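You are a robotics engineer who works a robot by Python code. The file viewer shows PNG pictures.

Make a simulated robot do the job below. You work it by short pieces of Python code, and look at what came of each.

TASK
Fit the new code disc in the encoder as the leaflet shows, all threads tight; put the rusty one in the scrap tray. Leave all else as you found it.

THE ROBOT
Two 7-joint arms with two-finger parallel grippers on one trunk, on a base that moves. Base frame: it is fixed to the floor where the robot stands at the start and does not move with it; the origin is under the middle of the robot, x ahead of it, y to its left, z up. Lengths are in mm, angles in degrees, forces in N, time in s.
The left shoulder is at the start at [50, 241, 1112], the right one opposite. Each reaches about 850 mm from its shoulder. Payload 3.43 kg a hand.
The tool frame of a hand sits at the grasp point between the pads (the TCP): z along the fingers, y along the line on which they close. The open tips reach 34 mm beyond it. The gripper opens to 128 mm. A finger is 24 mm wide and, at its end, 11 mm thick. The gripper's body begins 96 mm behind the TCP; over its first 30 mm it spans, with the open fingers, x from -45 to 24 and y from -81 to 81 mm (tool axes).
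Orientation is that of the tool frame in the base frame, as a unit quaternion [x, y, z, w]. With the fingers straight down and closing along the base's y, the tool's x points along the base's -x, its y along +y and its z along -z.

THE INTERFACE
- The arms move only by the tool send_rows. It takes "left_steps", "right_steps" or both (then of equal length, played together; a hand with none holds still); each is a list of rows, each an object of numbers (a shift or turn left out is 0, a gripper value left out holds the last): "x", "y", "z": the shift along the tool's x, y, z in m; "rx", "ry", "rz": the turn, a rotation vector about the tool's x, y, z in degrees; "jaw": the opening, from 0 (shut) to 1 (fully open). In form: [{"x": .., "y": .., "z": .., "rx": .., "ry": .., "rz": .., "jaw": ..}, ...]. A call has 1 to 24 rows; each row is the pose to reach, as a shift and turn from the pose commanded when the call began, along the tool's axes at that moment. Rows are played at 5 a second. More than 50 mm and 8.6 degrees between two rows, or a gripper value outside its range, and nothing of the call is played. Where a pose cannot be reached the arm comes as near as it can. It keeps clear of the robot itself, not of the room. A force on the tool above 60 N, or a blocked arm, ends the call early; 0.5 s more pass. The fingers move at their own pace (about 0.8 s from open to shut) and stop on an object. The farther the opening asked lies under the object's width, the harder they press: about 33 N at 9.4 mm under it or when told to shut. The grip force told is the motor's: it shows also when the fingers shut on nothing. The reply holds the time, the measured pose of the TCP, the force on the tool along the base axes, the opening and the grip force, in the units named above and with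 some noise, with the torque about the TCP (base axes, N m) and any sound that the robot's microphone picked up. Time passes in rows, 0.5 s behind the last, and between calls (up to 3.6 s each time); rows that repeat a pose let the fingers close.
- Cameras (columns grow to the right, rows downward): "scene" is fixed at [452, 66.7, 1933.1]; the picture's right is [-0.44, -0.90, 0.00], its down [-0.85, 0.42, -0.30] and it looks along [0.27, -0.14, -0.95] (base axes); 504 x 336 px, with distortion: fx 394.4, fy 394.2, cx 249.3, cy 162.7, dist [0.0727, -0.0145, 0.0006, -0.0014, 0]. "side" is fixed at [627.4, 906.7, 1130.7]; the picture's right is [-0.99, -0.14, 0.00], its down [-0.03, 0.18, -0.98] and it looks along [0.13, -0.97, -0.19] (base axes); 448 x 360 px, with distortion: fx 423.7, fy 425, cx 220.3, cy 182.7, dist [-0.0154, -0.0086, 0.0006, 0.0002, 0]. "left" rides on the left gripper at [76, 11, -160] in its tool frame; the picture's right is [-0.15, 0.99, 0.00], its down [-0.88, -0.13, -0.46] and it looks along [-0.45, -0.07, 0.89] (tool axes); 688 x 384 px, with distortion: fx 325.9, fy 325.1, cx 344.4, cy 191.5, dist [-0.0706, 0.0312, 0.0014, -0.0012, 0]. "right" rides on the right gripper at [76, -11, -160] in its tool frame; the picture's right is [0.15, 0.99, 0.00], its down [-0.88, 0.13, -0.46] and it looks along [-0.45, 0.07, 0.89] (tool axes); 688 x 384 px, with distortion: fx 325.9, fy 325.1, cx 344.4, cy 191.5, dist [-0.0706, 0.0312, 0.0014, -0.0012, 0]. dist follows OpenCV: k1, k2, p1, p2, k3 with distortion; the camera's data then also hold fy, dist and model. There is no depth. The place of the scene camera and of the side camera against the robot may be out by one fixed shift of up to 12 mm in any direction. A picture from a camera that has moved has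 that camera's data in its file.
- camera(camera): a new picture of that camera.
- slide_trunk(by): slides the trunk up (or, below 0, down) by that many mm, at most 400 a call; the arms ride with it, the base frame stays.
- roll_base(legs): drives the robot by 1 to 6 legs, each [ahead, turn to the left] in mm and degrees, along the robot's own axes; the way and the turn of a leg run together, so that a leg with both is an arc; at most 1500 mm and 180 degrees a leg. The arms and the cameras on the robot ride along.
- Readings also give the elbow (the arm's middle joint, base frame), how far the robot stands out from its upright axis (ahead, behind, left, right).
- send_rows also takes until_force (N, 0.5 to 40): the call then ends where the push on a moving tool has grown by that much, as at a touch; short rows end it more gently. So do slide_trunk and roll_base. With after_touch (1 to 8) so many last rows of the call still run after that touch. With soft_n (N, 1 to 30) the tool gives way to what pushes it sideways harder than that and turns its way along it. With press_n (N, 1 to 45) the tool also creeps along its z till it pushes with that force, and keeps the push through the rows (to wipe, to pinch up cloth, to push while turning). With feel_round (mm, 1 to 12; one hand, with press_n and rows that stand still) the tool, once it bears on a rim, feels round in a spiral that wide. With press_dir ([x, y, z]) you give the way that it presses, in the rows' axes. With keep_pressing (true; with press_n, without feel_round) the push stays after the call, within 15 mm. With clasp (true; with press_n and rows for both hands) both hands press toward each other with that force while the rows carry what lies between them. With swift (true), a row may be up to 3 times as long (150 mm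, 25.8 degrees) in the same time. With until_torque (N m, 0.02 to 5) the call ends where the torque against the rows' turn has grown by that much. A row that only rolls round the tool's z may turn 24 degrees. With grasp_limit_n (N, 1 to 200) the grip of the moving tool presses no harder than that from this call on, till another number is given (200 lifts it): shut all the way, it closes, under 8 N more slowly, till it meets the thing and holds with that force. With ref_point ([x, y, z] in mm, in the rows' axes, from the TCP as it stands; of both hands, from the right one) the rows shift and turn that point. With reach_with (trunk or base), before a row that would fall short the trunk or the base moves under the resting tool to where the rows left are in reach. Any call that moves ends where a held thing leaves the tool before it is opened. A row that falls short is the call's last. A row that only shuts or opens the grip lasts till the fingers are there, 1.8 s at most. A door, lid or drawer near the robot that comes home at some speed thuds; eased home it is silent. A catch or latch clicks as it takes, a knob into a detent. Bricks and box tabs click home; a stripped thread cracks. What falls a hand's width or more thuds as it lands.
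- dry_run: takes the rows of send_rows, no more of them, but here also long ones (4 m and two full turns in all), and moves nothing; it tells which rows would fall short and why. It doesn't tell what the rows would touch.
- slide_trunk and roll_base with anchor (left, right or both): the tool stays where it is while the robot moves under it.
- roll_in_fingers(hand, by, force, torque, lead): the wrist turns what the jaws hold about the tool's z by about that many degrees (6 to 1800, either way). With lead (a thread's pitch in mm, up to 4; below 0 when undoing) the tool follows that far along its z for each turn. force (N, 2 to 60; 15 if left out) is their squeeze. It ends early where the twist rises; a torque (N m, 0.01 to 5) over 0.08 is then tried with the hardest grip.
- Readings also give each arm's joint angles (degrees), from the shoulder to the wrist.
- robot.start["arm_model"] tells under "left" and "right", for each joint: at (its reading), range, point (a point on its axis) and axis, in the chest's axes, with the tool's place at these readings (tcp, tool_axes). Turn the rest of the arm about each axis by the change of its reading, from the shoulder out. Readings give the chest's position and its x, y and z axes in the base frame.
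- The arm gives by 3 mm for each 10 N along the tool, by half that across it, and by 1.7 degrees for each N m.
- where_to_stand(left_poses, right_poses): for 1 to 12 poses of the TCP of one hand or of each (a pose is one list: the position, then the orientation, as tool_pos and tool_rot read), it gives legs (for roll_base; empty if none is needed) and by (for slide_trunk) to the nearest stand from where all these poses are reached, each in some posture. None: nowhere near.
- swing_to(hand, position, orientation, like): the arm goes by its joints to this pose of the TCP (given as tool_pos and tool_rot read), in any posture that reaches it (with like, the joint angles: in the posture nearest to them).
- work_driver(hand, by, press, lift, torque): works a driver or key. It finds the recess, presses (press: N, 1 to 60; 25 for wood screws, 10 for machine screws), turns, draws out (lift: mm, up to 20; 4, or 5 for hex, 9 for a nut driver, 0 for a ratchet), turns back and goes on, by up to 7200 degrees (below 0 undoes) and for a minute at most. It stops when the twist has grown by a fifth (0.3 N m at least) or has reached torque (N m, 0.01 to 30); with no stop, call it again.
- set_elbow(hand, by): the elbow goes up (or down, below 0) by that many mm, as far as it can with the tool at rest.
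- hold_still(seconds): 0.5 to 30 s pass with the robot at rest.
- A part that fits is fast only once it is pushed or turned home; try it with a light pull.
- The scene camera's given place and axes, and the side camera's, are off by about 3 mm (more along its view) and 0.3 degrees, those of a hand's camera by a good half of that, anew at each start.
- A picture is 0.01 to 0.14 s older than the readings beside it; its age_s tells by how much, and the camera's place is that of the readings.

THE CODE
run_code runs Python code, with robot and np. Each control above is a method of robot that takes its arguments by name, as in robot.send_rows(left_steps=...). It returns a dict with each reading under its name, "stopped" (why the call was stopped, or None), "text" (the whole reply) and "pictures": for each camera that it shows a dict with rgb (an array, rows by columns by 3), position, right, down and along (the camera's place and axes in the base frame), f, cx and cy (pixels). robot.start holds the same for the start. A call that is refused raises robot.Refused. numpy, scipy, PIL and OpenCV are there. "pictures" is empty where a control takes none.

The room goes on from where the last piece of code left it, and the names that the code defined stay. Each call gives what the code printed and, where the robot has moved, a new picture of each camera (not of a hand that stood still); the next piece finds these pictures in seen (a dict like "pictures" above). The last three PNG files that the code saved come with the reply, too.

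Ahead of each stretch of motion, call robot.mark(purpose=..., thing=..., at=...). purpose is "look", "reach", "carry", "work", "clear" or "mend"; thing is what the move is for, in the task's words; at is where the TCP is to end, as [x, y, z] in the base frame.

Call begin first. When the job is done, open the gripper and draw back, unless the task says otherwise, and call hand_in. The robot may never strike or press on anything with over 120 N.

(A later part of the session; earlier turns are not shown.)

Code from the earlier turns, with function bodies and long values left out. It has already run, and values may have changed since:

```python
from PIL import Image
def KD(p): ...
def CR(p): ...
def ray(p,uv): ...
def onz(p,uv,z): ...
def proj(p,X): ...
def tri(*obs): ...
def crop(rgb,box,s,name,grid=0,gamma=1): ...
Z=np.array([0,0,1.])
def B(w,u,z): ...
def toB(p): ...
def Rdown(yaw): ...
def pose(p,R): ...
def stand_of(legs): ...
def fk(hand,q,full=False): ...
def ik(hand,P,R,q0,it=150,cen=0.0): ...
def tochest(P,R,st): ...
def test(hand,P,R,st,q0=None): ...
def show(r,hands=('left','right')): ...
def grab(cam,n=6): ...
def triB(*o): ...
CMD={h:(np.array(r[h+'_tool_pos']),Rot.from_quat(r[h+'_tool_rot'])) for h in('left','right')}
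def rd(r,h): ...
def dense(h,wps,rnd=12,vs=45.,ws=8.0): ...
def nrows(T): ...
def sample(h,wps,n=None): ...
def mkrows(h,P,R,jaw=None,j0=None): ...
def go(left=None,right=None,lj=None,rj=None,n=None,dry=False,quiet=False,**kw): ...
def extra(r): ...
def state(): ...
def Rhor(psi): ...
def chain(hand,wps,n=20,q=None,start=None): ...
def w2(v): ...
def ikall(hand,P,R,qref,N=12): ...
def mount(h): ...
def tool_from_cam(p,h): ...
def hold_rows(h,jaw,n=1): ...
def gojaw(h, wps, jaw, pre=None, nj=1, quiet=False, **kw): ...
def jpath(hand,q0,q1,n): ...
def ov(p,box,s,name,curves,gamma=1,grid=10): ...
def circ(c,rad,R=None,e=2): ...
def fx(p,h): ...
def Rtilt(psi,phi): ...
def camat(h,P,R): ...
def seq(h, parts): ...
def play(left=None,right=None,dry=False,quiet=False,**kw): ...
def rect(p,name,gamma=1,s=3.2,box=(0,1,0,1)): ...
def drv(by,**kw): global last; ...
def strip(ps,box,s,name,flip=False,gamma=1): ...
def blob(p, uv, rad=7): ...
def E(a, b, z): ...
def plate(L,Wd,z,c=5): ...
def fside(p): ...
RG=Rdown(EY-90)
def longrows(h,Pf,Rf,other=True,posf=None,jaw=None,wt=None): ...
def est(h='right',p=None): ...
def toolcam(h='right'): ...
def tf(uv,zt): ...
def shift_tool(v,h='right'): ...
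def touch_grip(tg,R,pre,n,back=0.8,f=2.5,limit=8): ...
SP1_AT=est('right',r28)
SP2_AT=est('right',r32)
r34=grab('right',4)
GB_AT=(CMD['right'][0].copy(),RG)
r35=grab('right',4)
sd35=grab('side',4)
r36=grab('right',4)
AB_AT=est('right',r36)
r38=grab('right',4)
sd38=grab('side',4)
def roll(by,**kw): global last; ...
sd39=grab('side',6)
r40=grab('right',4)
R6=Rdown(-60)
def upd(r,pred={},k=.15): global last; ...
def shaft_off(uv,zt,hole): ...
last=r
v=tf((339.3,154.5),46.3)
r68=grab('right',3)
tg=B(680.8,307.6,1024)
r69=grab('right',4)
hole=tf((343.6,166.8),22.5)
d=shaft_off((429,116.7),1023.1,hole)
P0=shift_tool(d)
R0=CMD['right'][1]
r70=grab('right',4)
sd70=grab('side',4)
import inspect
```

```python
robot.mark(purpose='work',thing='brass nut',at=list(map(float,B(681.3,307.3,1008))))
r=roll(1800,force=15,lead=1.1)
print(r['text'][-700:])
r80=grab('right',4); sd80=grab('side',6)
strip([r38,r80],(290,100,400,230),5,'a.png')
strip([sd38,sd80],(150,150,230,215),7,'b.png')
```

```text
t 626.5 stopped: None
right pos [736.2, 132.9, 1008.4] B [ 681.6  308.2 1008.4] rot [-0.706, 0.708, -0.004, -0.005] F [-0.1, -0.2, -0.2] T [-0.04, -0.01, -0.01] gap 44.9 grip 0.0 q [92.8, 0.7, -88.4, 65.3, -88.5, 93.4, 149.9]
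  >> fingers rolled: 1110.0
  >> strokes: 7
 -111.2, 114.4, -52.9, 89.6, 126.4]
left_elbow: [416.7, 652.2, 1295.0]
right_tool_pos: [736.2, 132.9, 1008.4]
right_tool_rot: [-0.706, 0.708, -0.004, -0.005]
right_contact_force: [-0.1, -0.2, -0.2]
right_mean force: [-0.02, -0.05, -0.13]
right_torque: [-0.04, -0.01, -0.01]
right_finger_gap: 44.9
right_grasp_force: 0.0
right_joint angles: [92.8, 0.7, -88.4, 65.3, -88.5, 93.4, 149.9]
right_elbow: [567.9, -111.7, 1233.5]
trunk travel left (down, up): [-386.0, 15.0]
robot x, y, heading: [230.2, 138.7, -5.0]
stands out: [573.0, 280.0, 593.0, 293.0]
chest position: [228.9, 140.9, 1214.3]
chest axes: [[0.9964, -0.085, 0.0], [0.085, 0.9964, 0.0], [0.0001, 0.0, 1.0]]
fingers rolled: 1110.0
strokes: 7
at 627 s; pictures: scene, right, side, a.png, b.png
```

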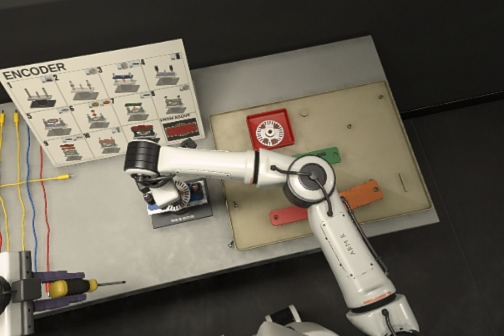

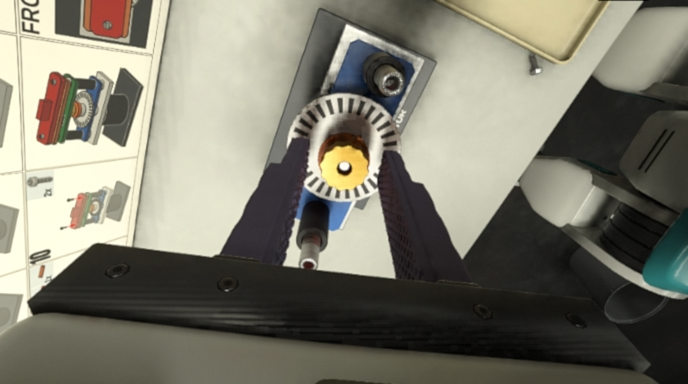

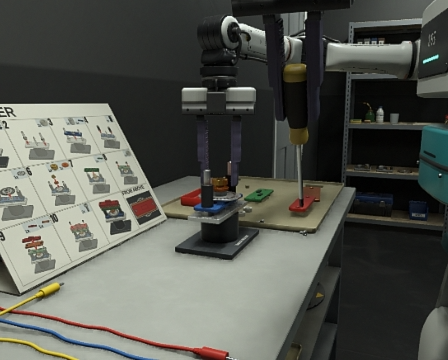

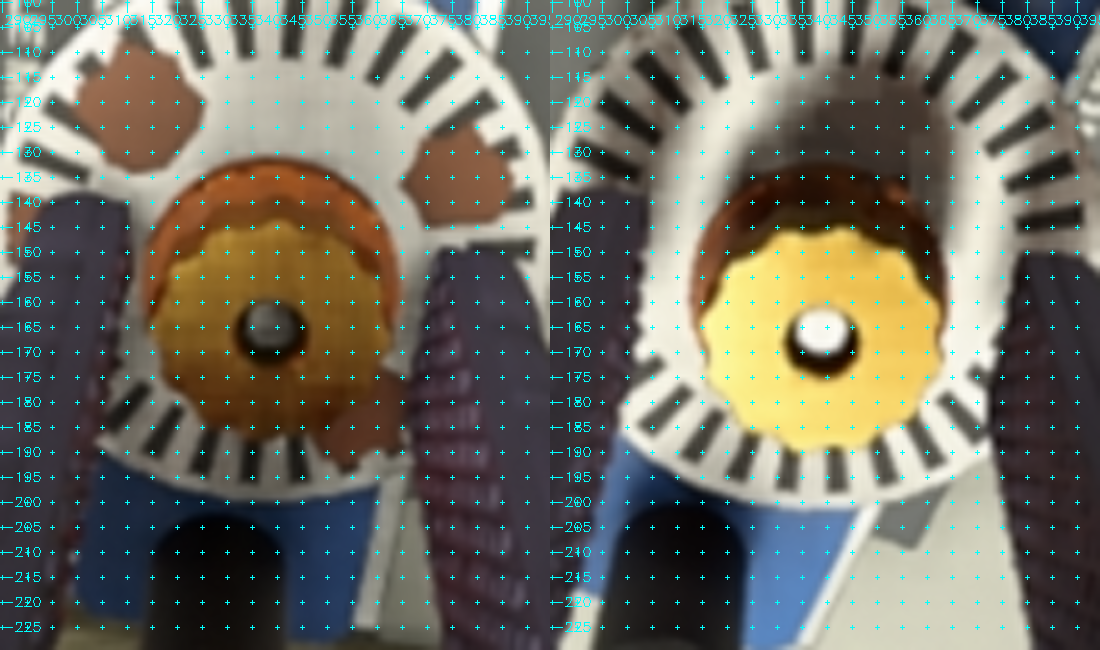

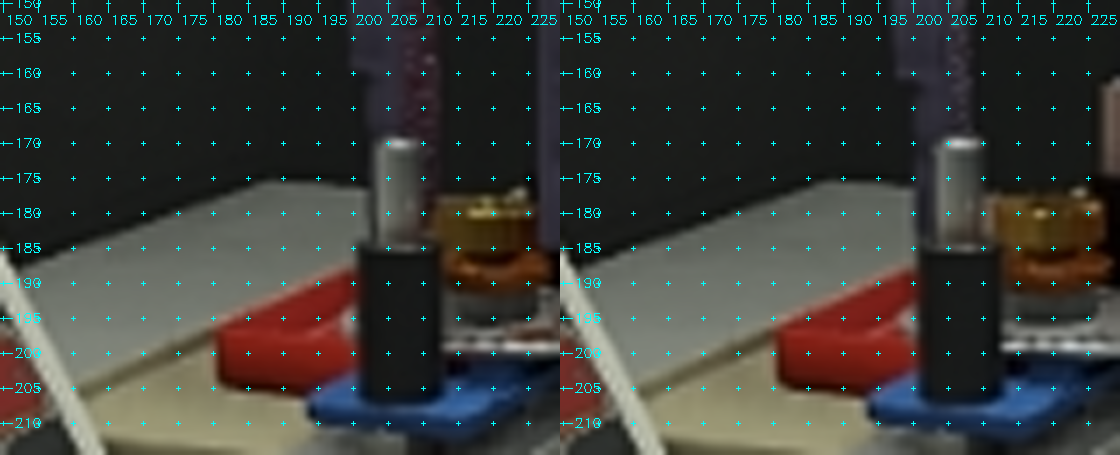

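```python
print({k:v for k,v in last.items() if k not in('pictures','text')})
r=roll(720,force=15,lead=1.1,torque=0.4)
print(r['text'][-300:])
r81=grab('right',4); sd81=grab('side',6)
strip([r38,r81],(290,100,400,230),5,'a.png')
strip([sd38,sd80,sd81],(195,165,240,210),9,'b.png')
```

```text
{'stopped': None, 'time_s': 626.5, 'left_tool_pos': [606.4, 365.1, 1138.4], 'left_tool_rot': [0.776, 0.606, -0.137, 0.109], 'left_contact_force': [-0.4, -0.1, -1.2], 'left_mean force': [0.07, 0.01, -0.85], 'left_torque': [0.06, -0.03, -0.01], 'left_finger_gap': 29.0, 'left_grasp_force': 33.0, 'left_joint angles': [132.6, 69.8, -111.2, 114.4, -52.9, 89.6, 126.4], 'left_elbow': [416.7, 652.2, 1295.0], 'right_tool_pos': [736.2, 132.9, 1008.4], 'right_tool_rot': [-0.706, 0.708, -0.004, -0.005], 'right_contact_force': [-0.1, -0.2, -0.2], 'right_mean force': [-0.02, -0.05, -0.13], 'right_torque': [-0.04, -0.01, -0.01], 'right_finger_gap': 44.9, 'right_grasp_force': 0.0, 'right_joint angles': [92.8, 0.7, -88.4, 65.3, -88.5, 93.4, 149.9], 'right_elbow': [567.9, -111.7, 1233.5], 'trunk travel left (down, up)': [-386.0, 15.0], 'robot x, y, heading': [230.2, 138.7, -5.0], 'stands out': [573.0, 280.0, 593.0, 293.0], 'chest position': [228.9, 140.9, 1214.3], 'chest axes': [[0.9964, -0.085, 0.0], [0.085, 0.9964, 0.0], [0.0001, 0.0, 1.0]], 'fingers rolled': 1110.0, 'strokes': 7}
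t 661.2 stopped: it turns too hard, or the strokes slip, at about 0.38 N m
right pos [735.9, 131.6, 1007.4] B [ 681.7  306.9 1007.4] rot [0.833, -0.553, 0.0, 0.006] F [0.1, -0.1, 0.1] T [0.03, 0.02, 0.03] gap 45.3 grip 0.1 q [93.2, 0.6, -89.5, 64.8, -87.3, 92.5, 126.7]
  >> fingers rolled: 320.0
  >> strokes: 4
  >> stopped: it turns too hard, or the strokes slip, at about 0.38 N m
ot x, y, heading: [230.2, 138.7, -5.0]
stands out: [576.0, 280.0, 593.0, 293.0]
chest position: [228.9, 140.9, 1214.3]
chest axes: [[0.9964, -0.085, -0.0001], [0.085, 0.9964, 0.0], [0.0001, 0.0, 1.0]]
fingers rolled: 320.0
strokes: 4
stopped: it turns too hard, or the strokes slip, at about 0.38 N m
at 661 s; pictures: scene, right, side, a.png, b.png
```

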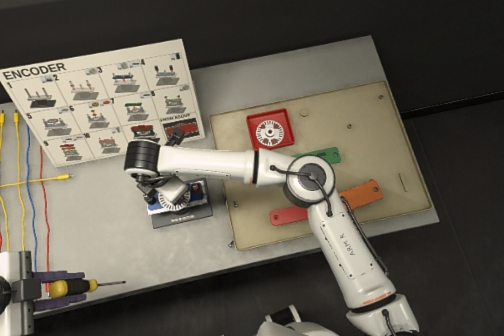

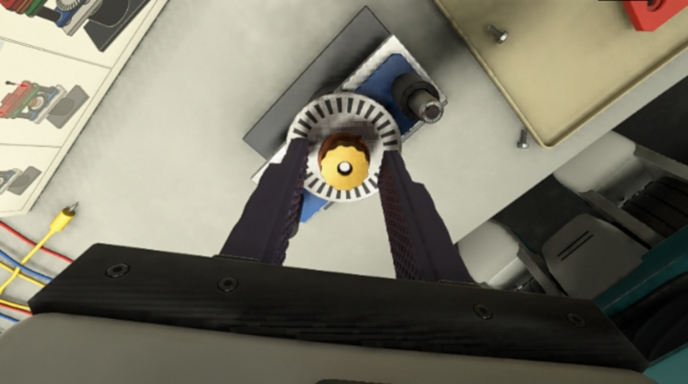

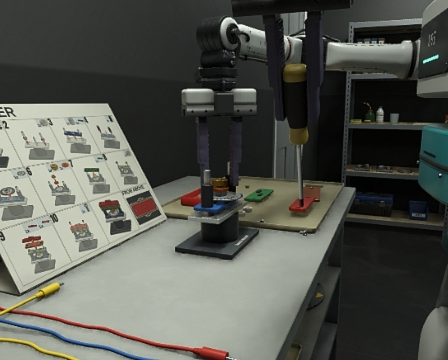

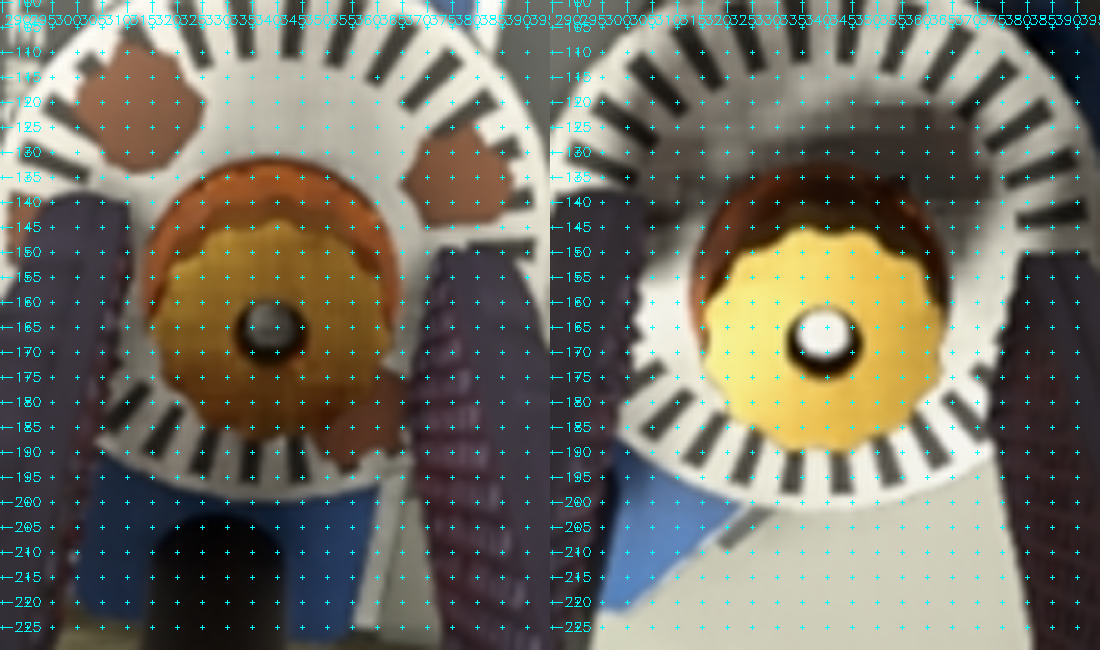

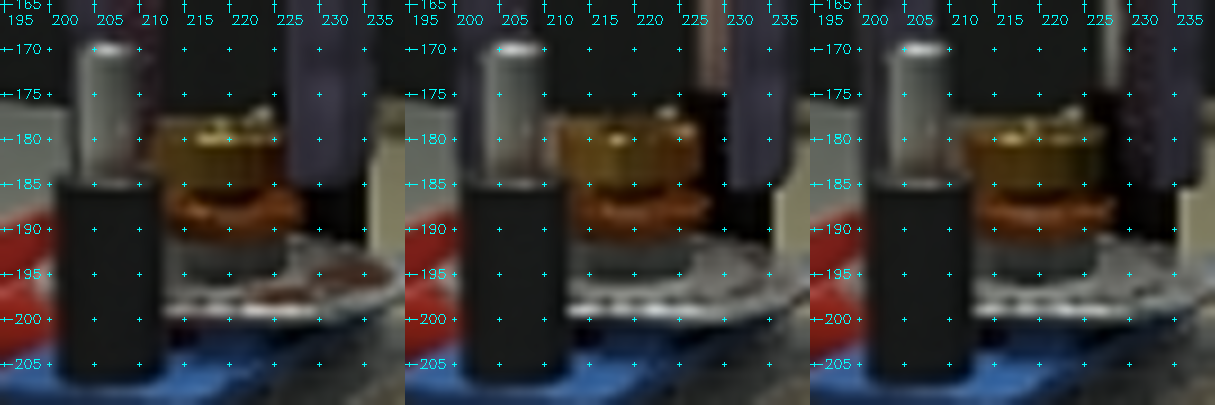

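```python
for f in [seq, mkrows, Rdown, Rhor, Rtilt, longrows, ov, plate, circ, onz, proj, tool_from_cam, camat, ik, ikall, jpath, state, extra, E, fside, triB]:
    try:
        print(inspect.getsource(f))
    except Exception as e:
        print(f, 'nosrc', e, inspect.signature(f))
print(toB(AB_AT),toB(GB_AT),toB(SP1_AT),toB(SP2_AT))
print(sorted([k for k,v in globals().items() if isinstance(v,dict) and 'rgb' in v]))
```

```text
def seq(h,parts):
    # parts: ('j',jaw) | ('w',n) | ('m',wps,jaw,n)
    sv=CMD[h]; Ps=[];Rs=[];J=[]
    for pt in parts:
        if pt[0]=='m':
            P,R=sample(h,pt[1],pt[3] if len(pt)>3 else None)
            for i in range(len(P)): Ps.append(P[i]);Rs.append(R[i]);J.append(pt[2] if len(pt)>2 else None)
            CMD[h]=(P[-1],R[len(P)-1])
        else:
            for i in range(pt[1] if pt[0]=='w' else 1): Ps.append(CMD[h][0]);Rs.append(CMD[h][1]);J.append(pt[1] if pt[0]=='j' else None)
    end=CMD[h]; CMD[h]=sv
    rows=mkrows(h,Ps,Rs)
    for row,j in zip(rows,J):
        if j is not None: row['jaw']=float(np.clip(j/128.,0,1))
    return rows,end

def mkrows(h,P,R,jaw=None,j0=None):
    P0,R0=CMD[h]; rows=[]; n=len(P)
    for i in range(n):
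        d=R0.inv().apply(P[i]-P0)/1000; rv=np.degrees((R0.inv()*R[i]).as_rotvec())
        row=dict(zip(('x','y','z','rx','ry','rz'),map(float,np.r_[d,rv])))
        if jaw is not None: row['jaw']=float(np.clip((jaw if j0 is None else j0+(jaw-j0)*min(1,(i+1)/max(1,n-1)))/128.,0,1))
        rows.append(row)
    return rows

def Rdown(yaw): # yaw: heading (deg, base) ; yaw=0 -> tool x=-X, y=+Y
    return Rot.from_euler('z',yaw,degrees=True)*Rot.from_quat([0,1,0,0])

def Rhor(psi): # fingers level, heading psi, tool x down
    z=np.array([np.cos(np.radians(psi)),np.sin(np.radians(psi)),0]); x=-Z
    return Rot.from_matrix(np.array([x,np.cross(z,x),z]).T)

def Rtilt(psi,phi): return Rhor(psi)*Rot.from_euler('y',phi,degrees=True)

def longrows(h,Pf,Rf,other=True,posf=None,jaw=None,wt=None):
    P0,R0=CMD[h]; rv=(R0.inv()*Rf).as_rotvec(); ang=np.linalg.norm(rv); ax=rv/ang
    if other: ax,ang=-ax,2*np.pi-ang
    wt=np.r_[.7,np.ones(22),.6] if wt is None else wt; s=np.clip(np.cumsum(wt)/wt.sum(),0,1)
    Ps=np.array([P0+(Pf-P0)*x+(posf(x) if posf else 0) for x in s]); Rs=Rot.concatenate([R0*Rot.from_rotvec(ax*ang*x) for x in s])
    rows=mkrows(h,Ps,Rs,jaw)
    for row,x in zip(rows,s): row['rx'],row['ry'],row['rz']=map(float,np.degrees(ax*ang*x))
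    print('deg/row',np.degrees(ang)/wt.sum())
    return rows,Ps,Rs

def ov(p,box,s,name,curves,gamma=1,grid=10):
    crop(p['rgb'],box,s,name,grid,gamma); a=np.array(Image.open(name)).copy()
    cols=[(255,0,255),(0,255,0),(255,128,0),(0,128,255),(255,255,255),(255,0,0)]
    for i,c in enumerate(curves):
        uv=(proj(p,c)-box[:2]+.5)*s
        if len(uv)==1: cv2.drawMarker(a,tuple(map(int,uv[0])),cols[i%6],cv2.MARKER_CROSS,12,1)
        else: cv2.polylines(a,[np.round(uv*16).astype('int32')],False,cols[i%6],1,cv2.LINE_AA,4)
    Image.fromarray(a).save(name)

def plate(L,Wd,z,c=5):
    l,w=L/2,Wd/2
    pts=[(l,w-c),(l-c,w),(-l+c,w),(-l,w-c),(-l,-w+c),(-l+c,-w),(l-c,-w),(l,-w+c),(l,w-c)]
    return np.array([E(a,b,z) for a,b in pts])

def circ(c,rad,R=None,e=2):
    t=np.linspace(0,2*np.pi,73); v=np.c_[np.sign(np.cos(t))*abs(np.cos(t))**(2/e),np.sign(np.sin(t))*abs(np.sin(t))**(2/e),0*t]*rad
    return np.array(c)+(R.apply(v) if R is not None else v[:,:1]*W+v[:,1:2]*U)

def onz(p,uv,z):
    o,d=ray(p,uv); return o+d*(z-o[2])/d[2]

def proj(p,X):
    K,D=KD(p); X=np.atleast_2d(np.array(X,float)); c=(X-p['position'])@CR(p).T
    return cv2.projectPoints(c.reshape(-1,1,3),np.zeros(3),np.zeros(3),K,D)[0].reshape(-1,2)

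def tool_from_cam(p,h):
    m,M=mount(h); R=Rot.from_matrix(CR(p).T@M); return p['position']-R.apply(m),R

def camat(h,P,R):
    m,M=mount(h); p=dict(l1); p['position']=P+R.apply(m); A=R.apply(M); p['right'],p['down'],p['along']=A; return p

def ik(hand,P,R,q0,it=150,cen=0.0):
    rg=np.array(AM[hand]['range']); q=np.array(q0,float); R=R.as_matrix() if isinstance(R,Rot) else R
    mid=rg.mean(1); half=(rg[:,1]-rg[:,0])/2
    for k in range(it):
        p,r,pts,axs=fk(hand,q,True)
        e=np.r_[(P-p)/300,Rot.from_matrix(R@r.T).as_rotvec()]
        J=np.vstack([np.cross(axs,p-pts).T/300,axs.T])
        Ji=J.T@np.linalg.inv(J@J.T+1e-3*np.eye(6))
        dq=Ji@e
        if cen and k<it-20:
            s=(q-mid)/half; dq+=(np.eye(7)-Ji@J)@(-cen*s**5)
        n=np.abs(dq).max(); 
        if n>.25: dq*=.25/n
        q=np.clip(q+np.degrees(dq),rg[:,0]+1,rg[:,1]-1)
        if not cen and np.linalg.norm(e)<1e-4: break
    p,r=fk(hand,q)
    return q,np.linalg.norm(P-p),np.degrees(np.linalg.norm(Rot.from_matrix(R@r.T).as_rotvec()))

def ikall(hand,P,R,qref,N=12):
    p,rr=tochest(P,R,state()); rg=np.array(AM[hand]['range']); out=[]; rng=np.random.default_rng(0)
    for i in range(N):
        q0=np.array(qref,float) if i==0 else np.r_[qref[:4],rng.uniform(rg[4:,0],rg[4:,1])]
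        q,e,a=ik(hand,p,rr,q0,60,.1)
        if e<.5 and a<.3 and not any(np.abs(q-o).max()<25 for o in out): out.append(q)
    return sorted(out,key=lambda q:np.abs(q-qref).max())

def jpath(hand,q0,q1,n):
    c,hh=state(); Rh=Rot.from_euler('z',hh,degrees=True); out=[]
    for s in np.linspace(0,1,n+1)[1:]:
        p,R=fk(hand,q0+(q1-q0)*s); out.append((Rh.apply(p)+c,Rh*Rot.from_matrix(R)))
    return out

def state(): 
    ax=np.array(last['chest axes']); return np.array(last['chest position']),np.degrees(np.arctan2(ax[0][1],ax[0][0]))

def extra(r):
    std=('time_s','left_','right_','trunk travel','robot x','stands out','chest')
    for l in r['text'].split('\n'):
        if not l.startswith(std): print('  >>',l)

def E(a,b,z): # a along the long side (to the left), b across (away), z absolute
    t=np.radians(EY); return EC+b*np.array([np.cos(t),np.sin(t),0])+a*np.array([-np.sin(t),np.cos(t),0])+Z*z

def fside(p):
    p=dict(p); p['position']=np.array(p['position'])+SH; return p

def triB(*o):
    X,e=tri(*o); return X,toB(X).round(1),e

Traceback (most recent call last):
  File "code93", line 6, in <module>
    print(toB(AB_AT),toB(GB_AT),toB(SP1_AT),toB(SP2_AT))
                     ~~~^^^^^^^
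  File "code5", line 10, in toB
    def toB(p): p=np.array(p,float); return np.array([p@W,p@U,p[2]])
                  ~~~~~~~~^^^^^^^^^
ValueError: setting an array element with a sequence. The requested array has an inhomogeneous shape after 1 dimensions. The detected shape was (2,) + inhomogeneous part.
at 661 s; pictures: none, as the robot has not moved
```

```python
for n in ['AB_AT','GB_AT','SP1_AT','SP2_AT','DRV_PICK','HO_L','HO_R']:
    v=globals()[n]
    try: print(n,toB(v).round(1))
    except: print(n,toB(v[0]).round(1),v[1].as_quat().round(3))
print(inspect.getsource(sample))
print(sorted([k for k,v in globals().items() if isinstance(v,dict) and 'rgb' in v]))
Image.fromarray(np.clip(r36['rgb'],0,255).astype('uint8')).save('a.png') if 'r36' in globals() else None
Image.fromarray(np.clip(r34['rgb'],0,255).astype('uint8')).save('b.png')
Image.fromarray(np.clip(r35['rgb'],0,255).astype('uint8')).save('c.png')
```

```text
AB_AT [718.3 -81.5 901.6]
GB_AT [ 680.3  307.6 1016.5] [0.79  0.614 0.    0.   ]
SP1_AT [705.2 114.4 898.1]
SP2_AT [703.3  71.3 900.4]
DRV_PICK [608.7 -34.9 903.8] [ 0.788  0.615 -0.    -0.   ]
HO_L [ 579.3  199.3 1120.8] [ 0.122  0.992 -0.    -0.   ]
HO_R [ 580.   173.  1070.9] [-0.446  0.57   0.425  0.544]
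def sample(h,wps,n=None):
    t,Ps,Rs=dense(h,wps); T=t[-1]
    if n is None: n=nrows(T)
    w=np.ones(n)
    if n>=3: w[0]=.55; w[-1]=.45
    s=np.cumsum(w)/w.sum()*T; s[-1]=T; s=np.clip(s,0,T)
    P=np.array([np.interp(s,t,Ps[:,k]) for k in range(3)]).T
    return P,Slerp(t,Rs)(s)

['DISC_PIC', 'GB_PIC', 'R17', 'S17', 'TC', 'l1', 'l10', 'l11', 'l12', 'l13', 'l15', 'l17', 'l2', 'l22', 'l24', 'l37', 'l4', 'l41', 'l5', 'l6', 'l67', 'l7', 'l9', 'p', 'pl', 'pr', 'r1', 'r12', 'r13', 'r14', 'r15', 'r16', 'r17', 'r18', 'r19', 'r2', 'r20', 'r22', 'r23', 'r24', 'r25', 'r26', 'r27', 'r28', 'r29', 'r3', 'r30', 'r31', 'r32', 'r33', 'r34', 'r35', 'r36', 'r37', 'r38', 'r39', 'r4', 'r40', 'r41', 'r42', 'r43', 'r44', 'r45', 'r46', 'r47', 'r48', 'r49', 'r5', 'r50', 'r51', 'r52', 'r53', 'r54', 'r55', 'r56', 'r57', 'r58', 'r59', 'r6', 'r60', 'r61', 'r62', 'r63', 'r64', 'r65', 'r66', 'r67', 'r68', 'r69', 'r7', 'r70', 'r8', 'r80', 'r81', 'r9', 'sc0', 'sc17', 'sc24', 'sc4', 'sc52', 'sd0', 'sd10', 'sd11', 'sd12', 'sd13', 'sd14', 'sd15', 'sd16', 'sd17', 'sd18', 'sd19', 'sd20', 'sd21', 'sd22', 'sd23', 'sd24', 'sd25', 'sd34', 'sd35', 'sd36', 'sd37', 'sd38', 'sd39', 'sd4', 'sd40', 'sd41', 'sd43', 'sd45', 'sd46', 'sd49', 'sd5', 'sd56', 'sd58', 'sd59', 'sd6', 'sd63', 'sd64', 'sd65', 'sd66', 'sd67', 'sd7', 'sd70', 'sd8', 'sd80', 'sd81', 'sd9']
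at 661 s; pictures: a.png, b.png, c.png
```

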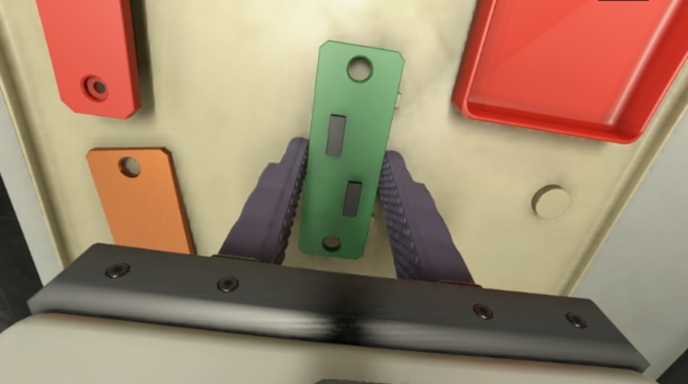

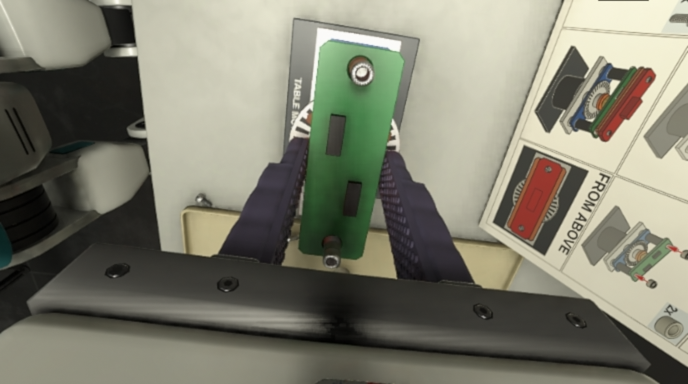

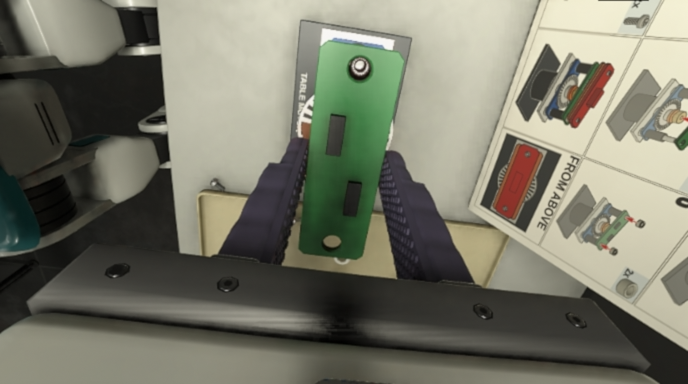

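```python
P0,R0=CMD['right']
wp=[(B(681.7,306.9,1060),R0,150),(B(700,120,1055),Rdown(-180),200),(B(718.3,-81.5,945),RG,200)]
play(right=[('m',wp,60,24)],dry=True)
rows,_=seq('right',[('m',wp,60,24)])
print([round(r['rz'],1) for r in rows])
```

```text
rows 24 every row is in reach
[0.0, 0.0, -4.8, -11.5, -18.3, -25.0, -31.8, -38.5, -45.3, -52.0, -58.8, -65.5, -72.3, -79.0, -85.8, -92.5, -99.3, -106.0, -112.8, -119.6, -126.3, -133.1, -139.8, -142.9]
at 661 s; pictures: scene, side
```

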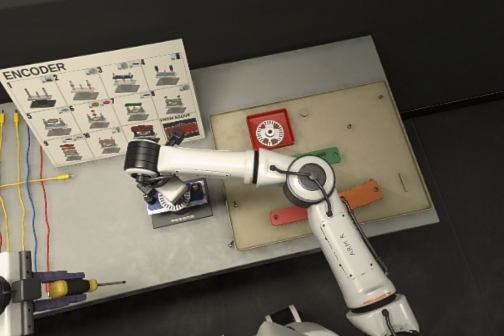

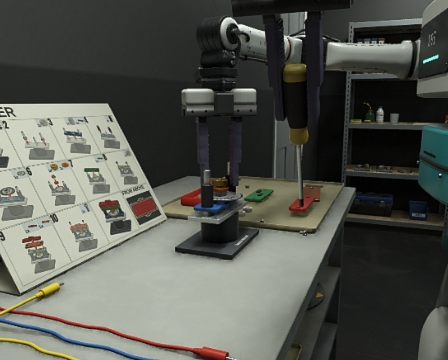

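```python
wp=[(B(681.7,306.9,1062),R0,.7),(B(700,120,1055),Rdown(-180)),(B(718.3,-81.5,945),RG)]
robot.mark(purpose='reach',thing='green board',at=list(map(float,AB_AT)))
r=play(right=[('m',wp,60,24)])
r82=grab('right',5)
Image.fromarray(np.clip(r82['rgb'],0,255).astype('uint8')).save('a.png')
```

```text
t 666.5 stopped: None
right pos [676.8, -252.5, 945.4] B [717.9 -80.  945.4] rot [0.789, 0.614, -0.003, 0.002] F [-0.2, 0.5, -0.5] T [-0.02, 0.0, 0.02] gap 60.2 grip 0.0 q [82.9, 60.7, -86.5, 94.0, -93.9, 87.7, -47.4]
  >> right joints allow a turn about the tool's z of: [220.0, -120.0]
  err right [-0.4  1.5  0.4] [-0.39  0.13  0.08]
at 666 s; pictures: scene, right, side, a.png
```

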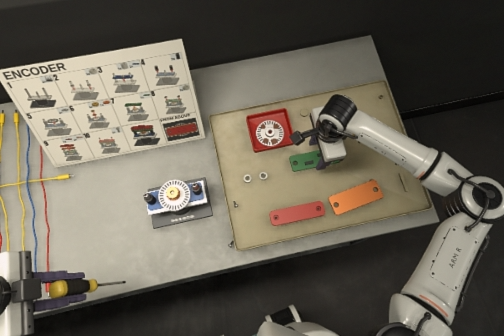

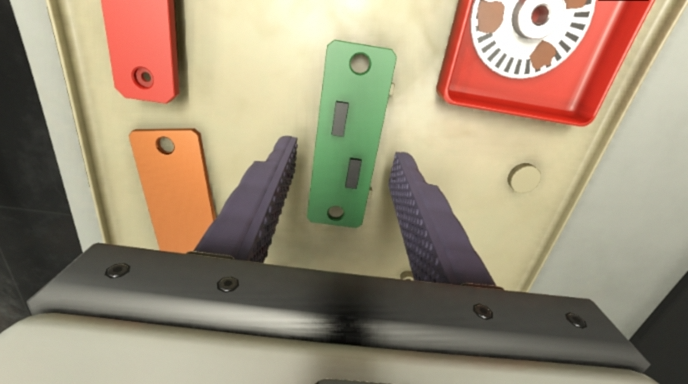

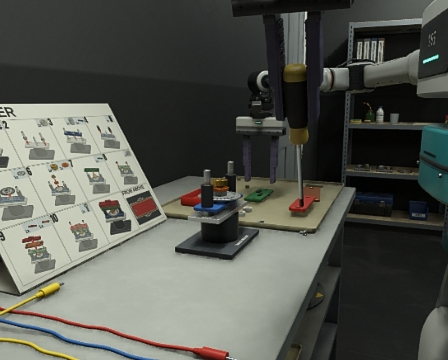

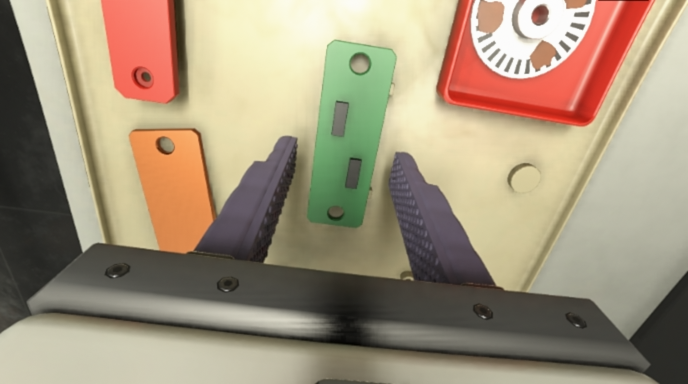

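```python
crop(r82['rgb'],(300,30,410,240),5,'a.png',5)
for zt in(24.1,):
    a,b=tf((359.3,69),zt),tf((331.5,243),zt); print(a.round(1),b.round(1),((a+b)/2).round(1),np.linalg.norm(a-b))
for zt in(66,68,70):
    a,b=tf((359.7,63.3),zt),tf((335.5,212.5),zt); print(a.round(1),b.round(1),((a+b)/2).round(1),np.linalg.norm(a-b))
print(toB(est('right',r82)),toB(CMD['right'][0]))
```

```text
[57.3 -0.  24.1] [-58.3  -0.   24.1] [-0.5 -0.  24.1] 115.52323445059248
[56.5  2.1 66. ] [-58.5   1.8  66. ] [-1.  2. 66.] 114.96775924354257
[56.3  2.3 68. ] [-59.7   1.9  68. ] [-1.7  2.1 68. ] 115.98579075024391
[56.1  2.4 70. ] [-60.9   2.   70. ] [-2.4  2.2 70. ] 117.00382225694527
[717.24631987 -80.08826525 944.68269577] [718.18665113 -81.05421316 945.12      ]
at 666 s; pictures: a.png
```

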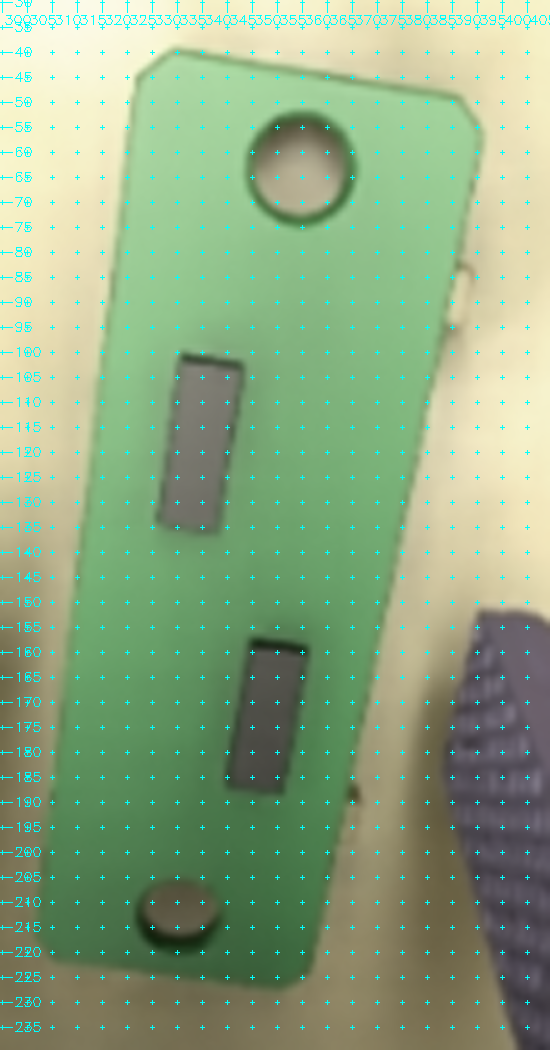

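```python
Pg=shift_tool([-0.3,1.7,43.3]); print(toB(Pg))
robot.mark(purpose='reach',thing='green board',at=list(map(float,Pg)))
r=play(right=[('m',[(Pg,RG,.5)],60),('w',1),('j',0),('w',3)],grasp_limit_n=4)
r83=grab('right',5)
strip([r35,r83],(285,30,415,270),4,'a.png')
```

```text
[719.87861859 -81.45285698 901.82048119]
t 670.7 stopped: None
right pos [677.3, -253.5, 902.9] B [718.7 -80.9 902.9] rot [0.789, 0.614, 0.0, -0.001] F [0.3, -1.3, -1.0] T [0.03, -0.02, 0.0] gap 46.0 grip 3.5 q [79.5, 59.8, -89.5, 92.0, -95.6, 81.5, -47.9]
  >> right joints allow a turn about the tool's z of: [220.0, -120.0]
  err right [-1.2  0.6  1.1] [0.09 0.07 0.08]
at 671 s; pictures: scene, right, side, a.png
```

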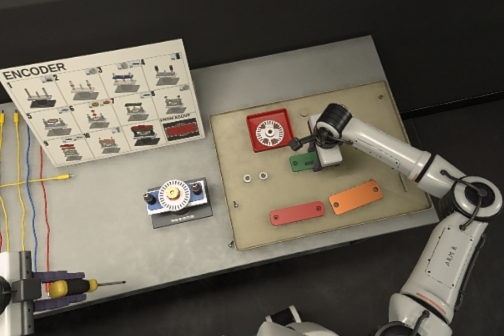

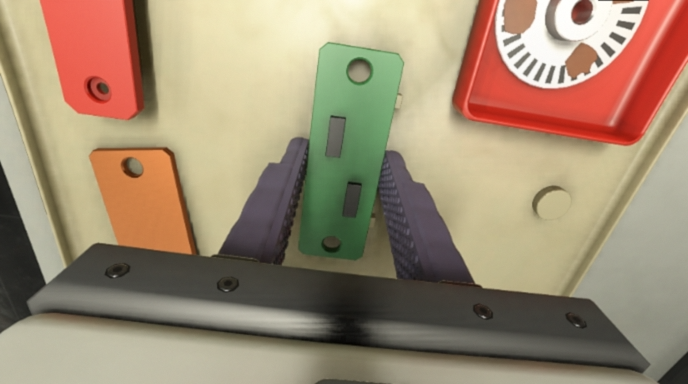

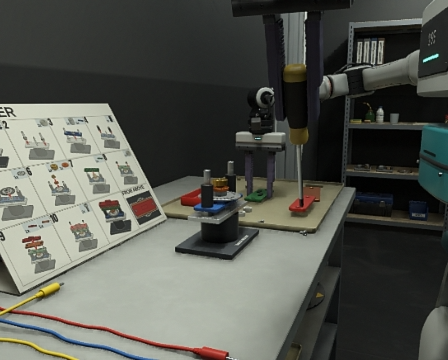

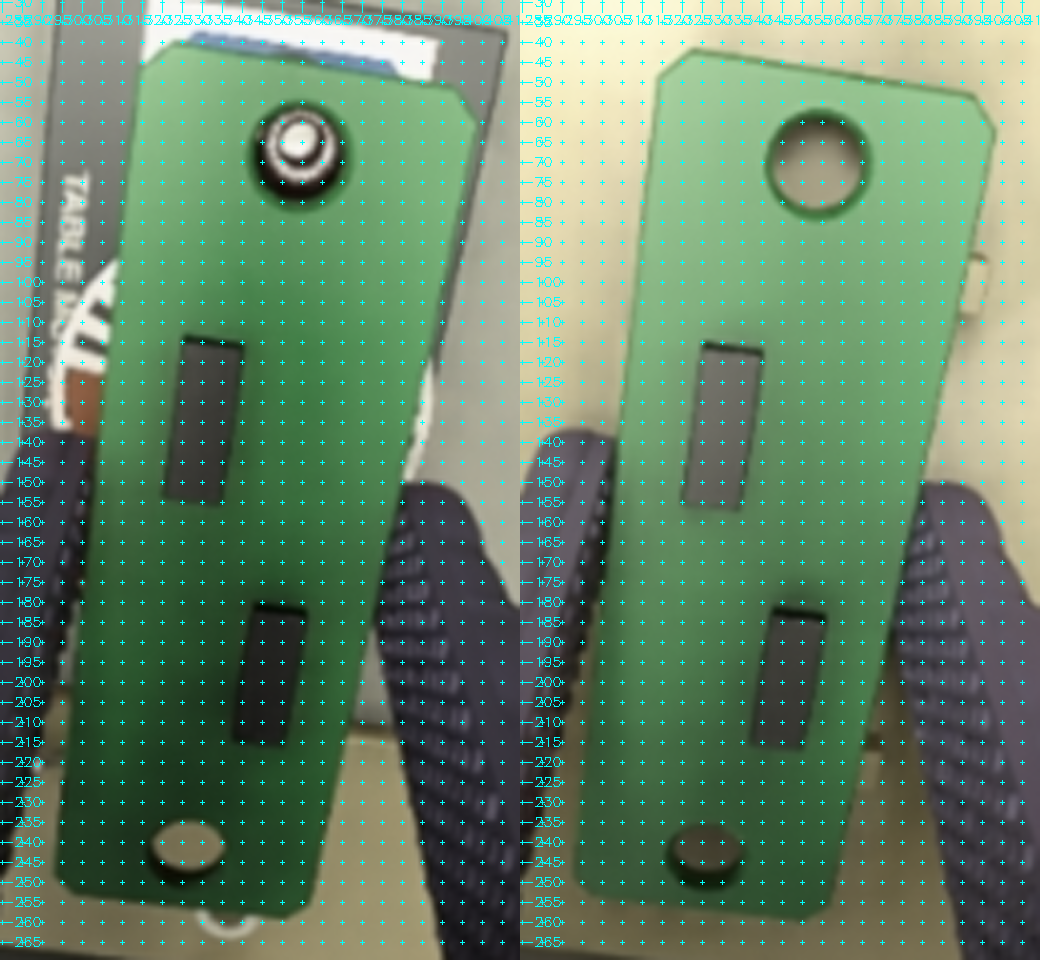

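```python
print(toB(tool_from_cam(r35,'right')[0]),toB(tool_from_cam(r34,'right')[0]))
Pt=B(680.4,308.3,1050)
robot.mark(purpose='carry',thing='green board',at=list(map(float,B(680.4,308.3,1017))))
P0=CMD['right'][0]
r=play(right=[('m',[(P0+Z*25,RG,.4),(B(705,60,1045),RG,.75),(B(684,260,1062),RG,.75),(B(680.4,308.3,1060),RG,.5),(Pt,RG,.3)]),('w',2)])
r84=grab('right',6); sd84=grab('side',5)
strip([r35,r84],(300,35,400,275),4,'a.png')
strip([sd35,sd84],(185,150,260,210),7,'b.png')
print(toB(est('right',r84)))
```

```text
[ 679.45106697  307.78925762 1057.10806009] [ 679.47819293  309.29761844 1017.43970486]
t 674.6 stopped: None
right pos [732.9, 135.2, 1050.1] B [ 677.9  309.7 1050.1] rot [0.789, 0.614, 0.001, -0.001] F [0.5, -0.1, 0.3] T [-0.02, -0.01, 0.05] gap 46.0 grip 3.7 q [95.9, 0.5, -85.0, 64.5, -86.8, 97.0, -16.0]
  >> right joints allow a turn about the tool's z of: [190.0, -150.0]
  err right [-2.5  1.4  0.1] [ 0.16 -0.02  0.08]
[ 677.82818091  310.13267732 1049.30582101]
at 675 s; pictures: scene, right, side, a.png, b.png
```

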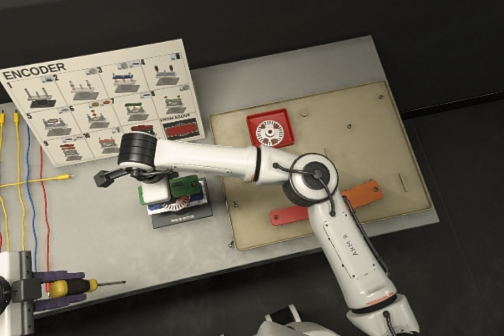

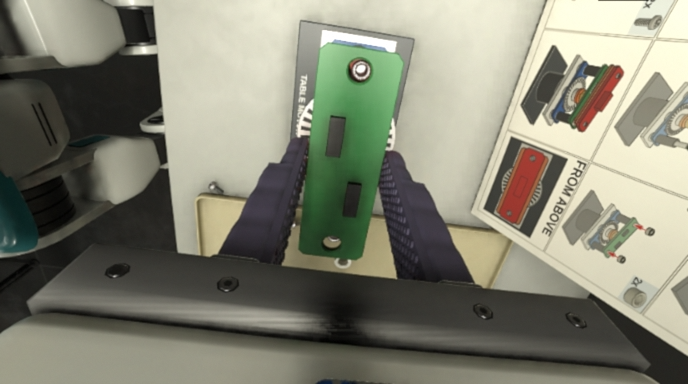

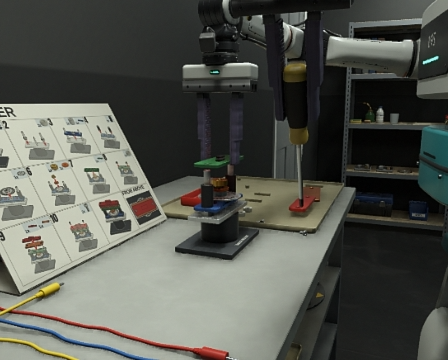

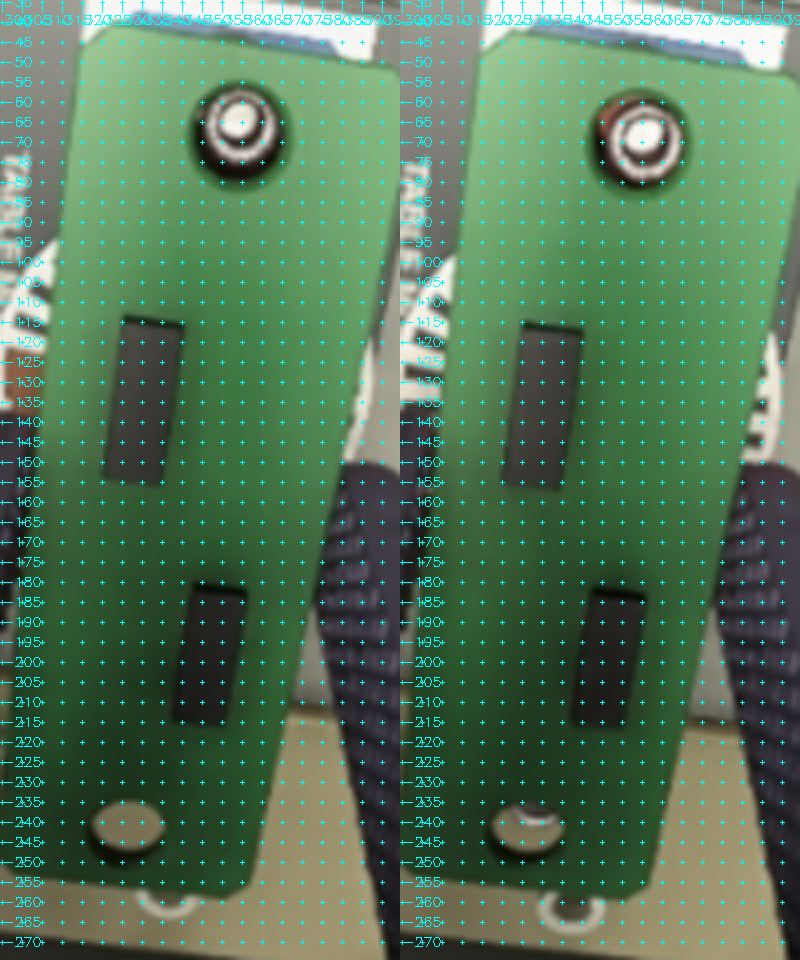

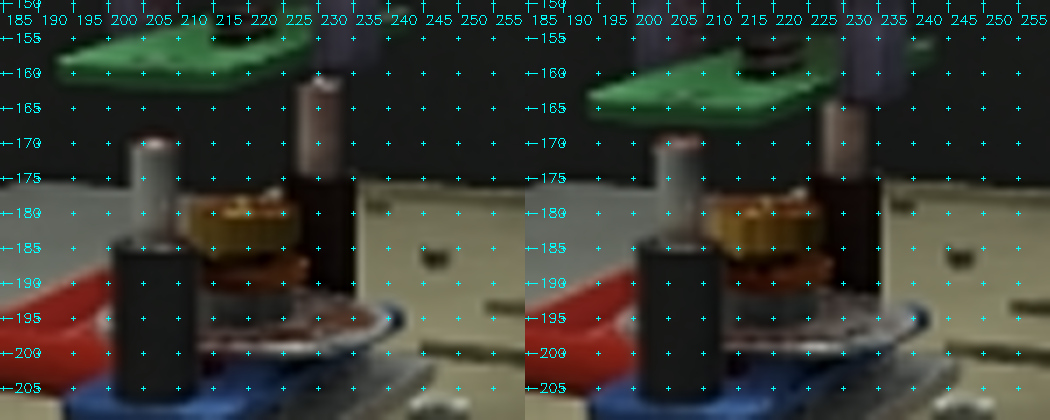

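```python
crop(r84['rgb'],(340,50,380,90),14,'a.png',5); crop(r84['rgb'],(312,222,352,262),14,'b.png',5)
pL=tf((360.4,70.3),35.7); hL=tf((359.2,70.8),24.4); hR=tf((331.3,243.8),24.4); pR=tf((334,235),35.7)
print(pL.round(1),hL.round(1),pR.round(1),hR.round(1))
```

```text
[55.4  1.4 35.7] [56.3  0.1 24.4] [-59.4   1.5  35.7] [-59.2  -0.1  24.4]
at 675 s; pictures: a.png, b.png
```

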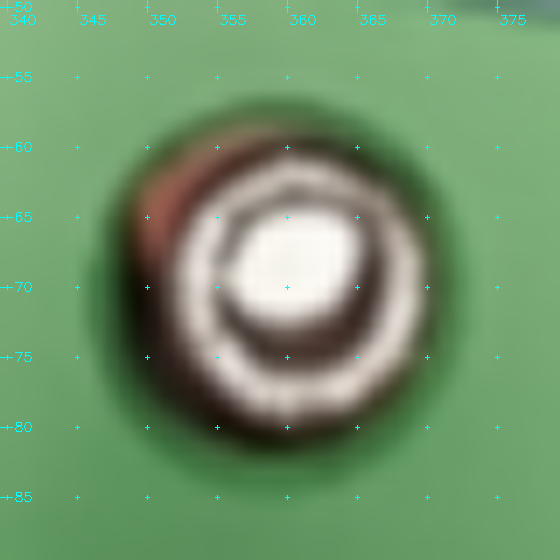

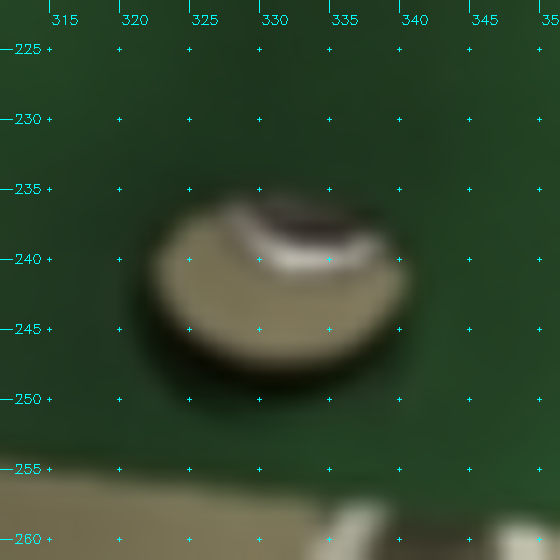

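```python
P1=shift_tool([-0.9,1.5,3]); P2=P1.copy(); P2[2]=1036
robot.mark(purpose='carry',thing='green board',at=list(map(float,B(680.4,308.3,1017))))
r=play(right=[('m',[(P1,RG)],None,2),('w',1),('m',[(P2,RG)],None,4)],until_force=2)
r85=grab('right',6); sd85=grab('side',5)
strip([r84,r85],(300,35,400,275),4,'a.png')
strip([sd84,sd85],(185,150,260,210),7,'b.png')
print(toB(est('right',r85)))
```

```text
t 676.7 stopped: stopped in row 7 (right hand): the force on the tool changed by as much as was asked; the commanded pose now lies on the row's line, as far along as the tool got
right pos [735.5, 133.2, 1035.0] B [ 680.9  308.4 1035. ] rot [0.789, 0.614, 0.0, -0.001] F [0.4, -0.3, -0.2] T [0.0, 0.04, 0.01] gap 46.0 grip 3.4 q [94.8, 0.7, -85.7, 64.6, -87.5, 95.9, -16.4]
  >> right joints allow a turn about the tool's z of: [190.0, -150.0]
  >> stopped in row 7 (right hand): the force on the tool changed by as much as was asked; the commanded pose now lies on the row's line, as far along as the tool got
  err right [-0.3  0.6 -1. ] [0.09 0.07 0.08]
[ 680.8008723   308.41806551 1035.53286187]
at 677 s; pictures: scene, right, side, a.png, b.png
```

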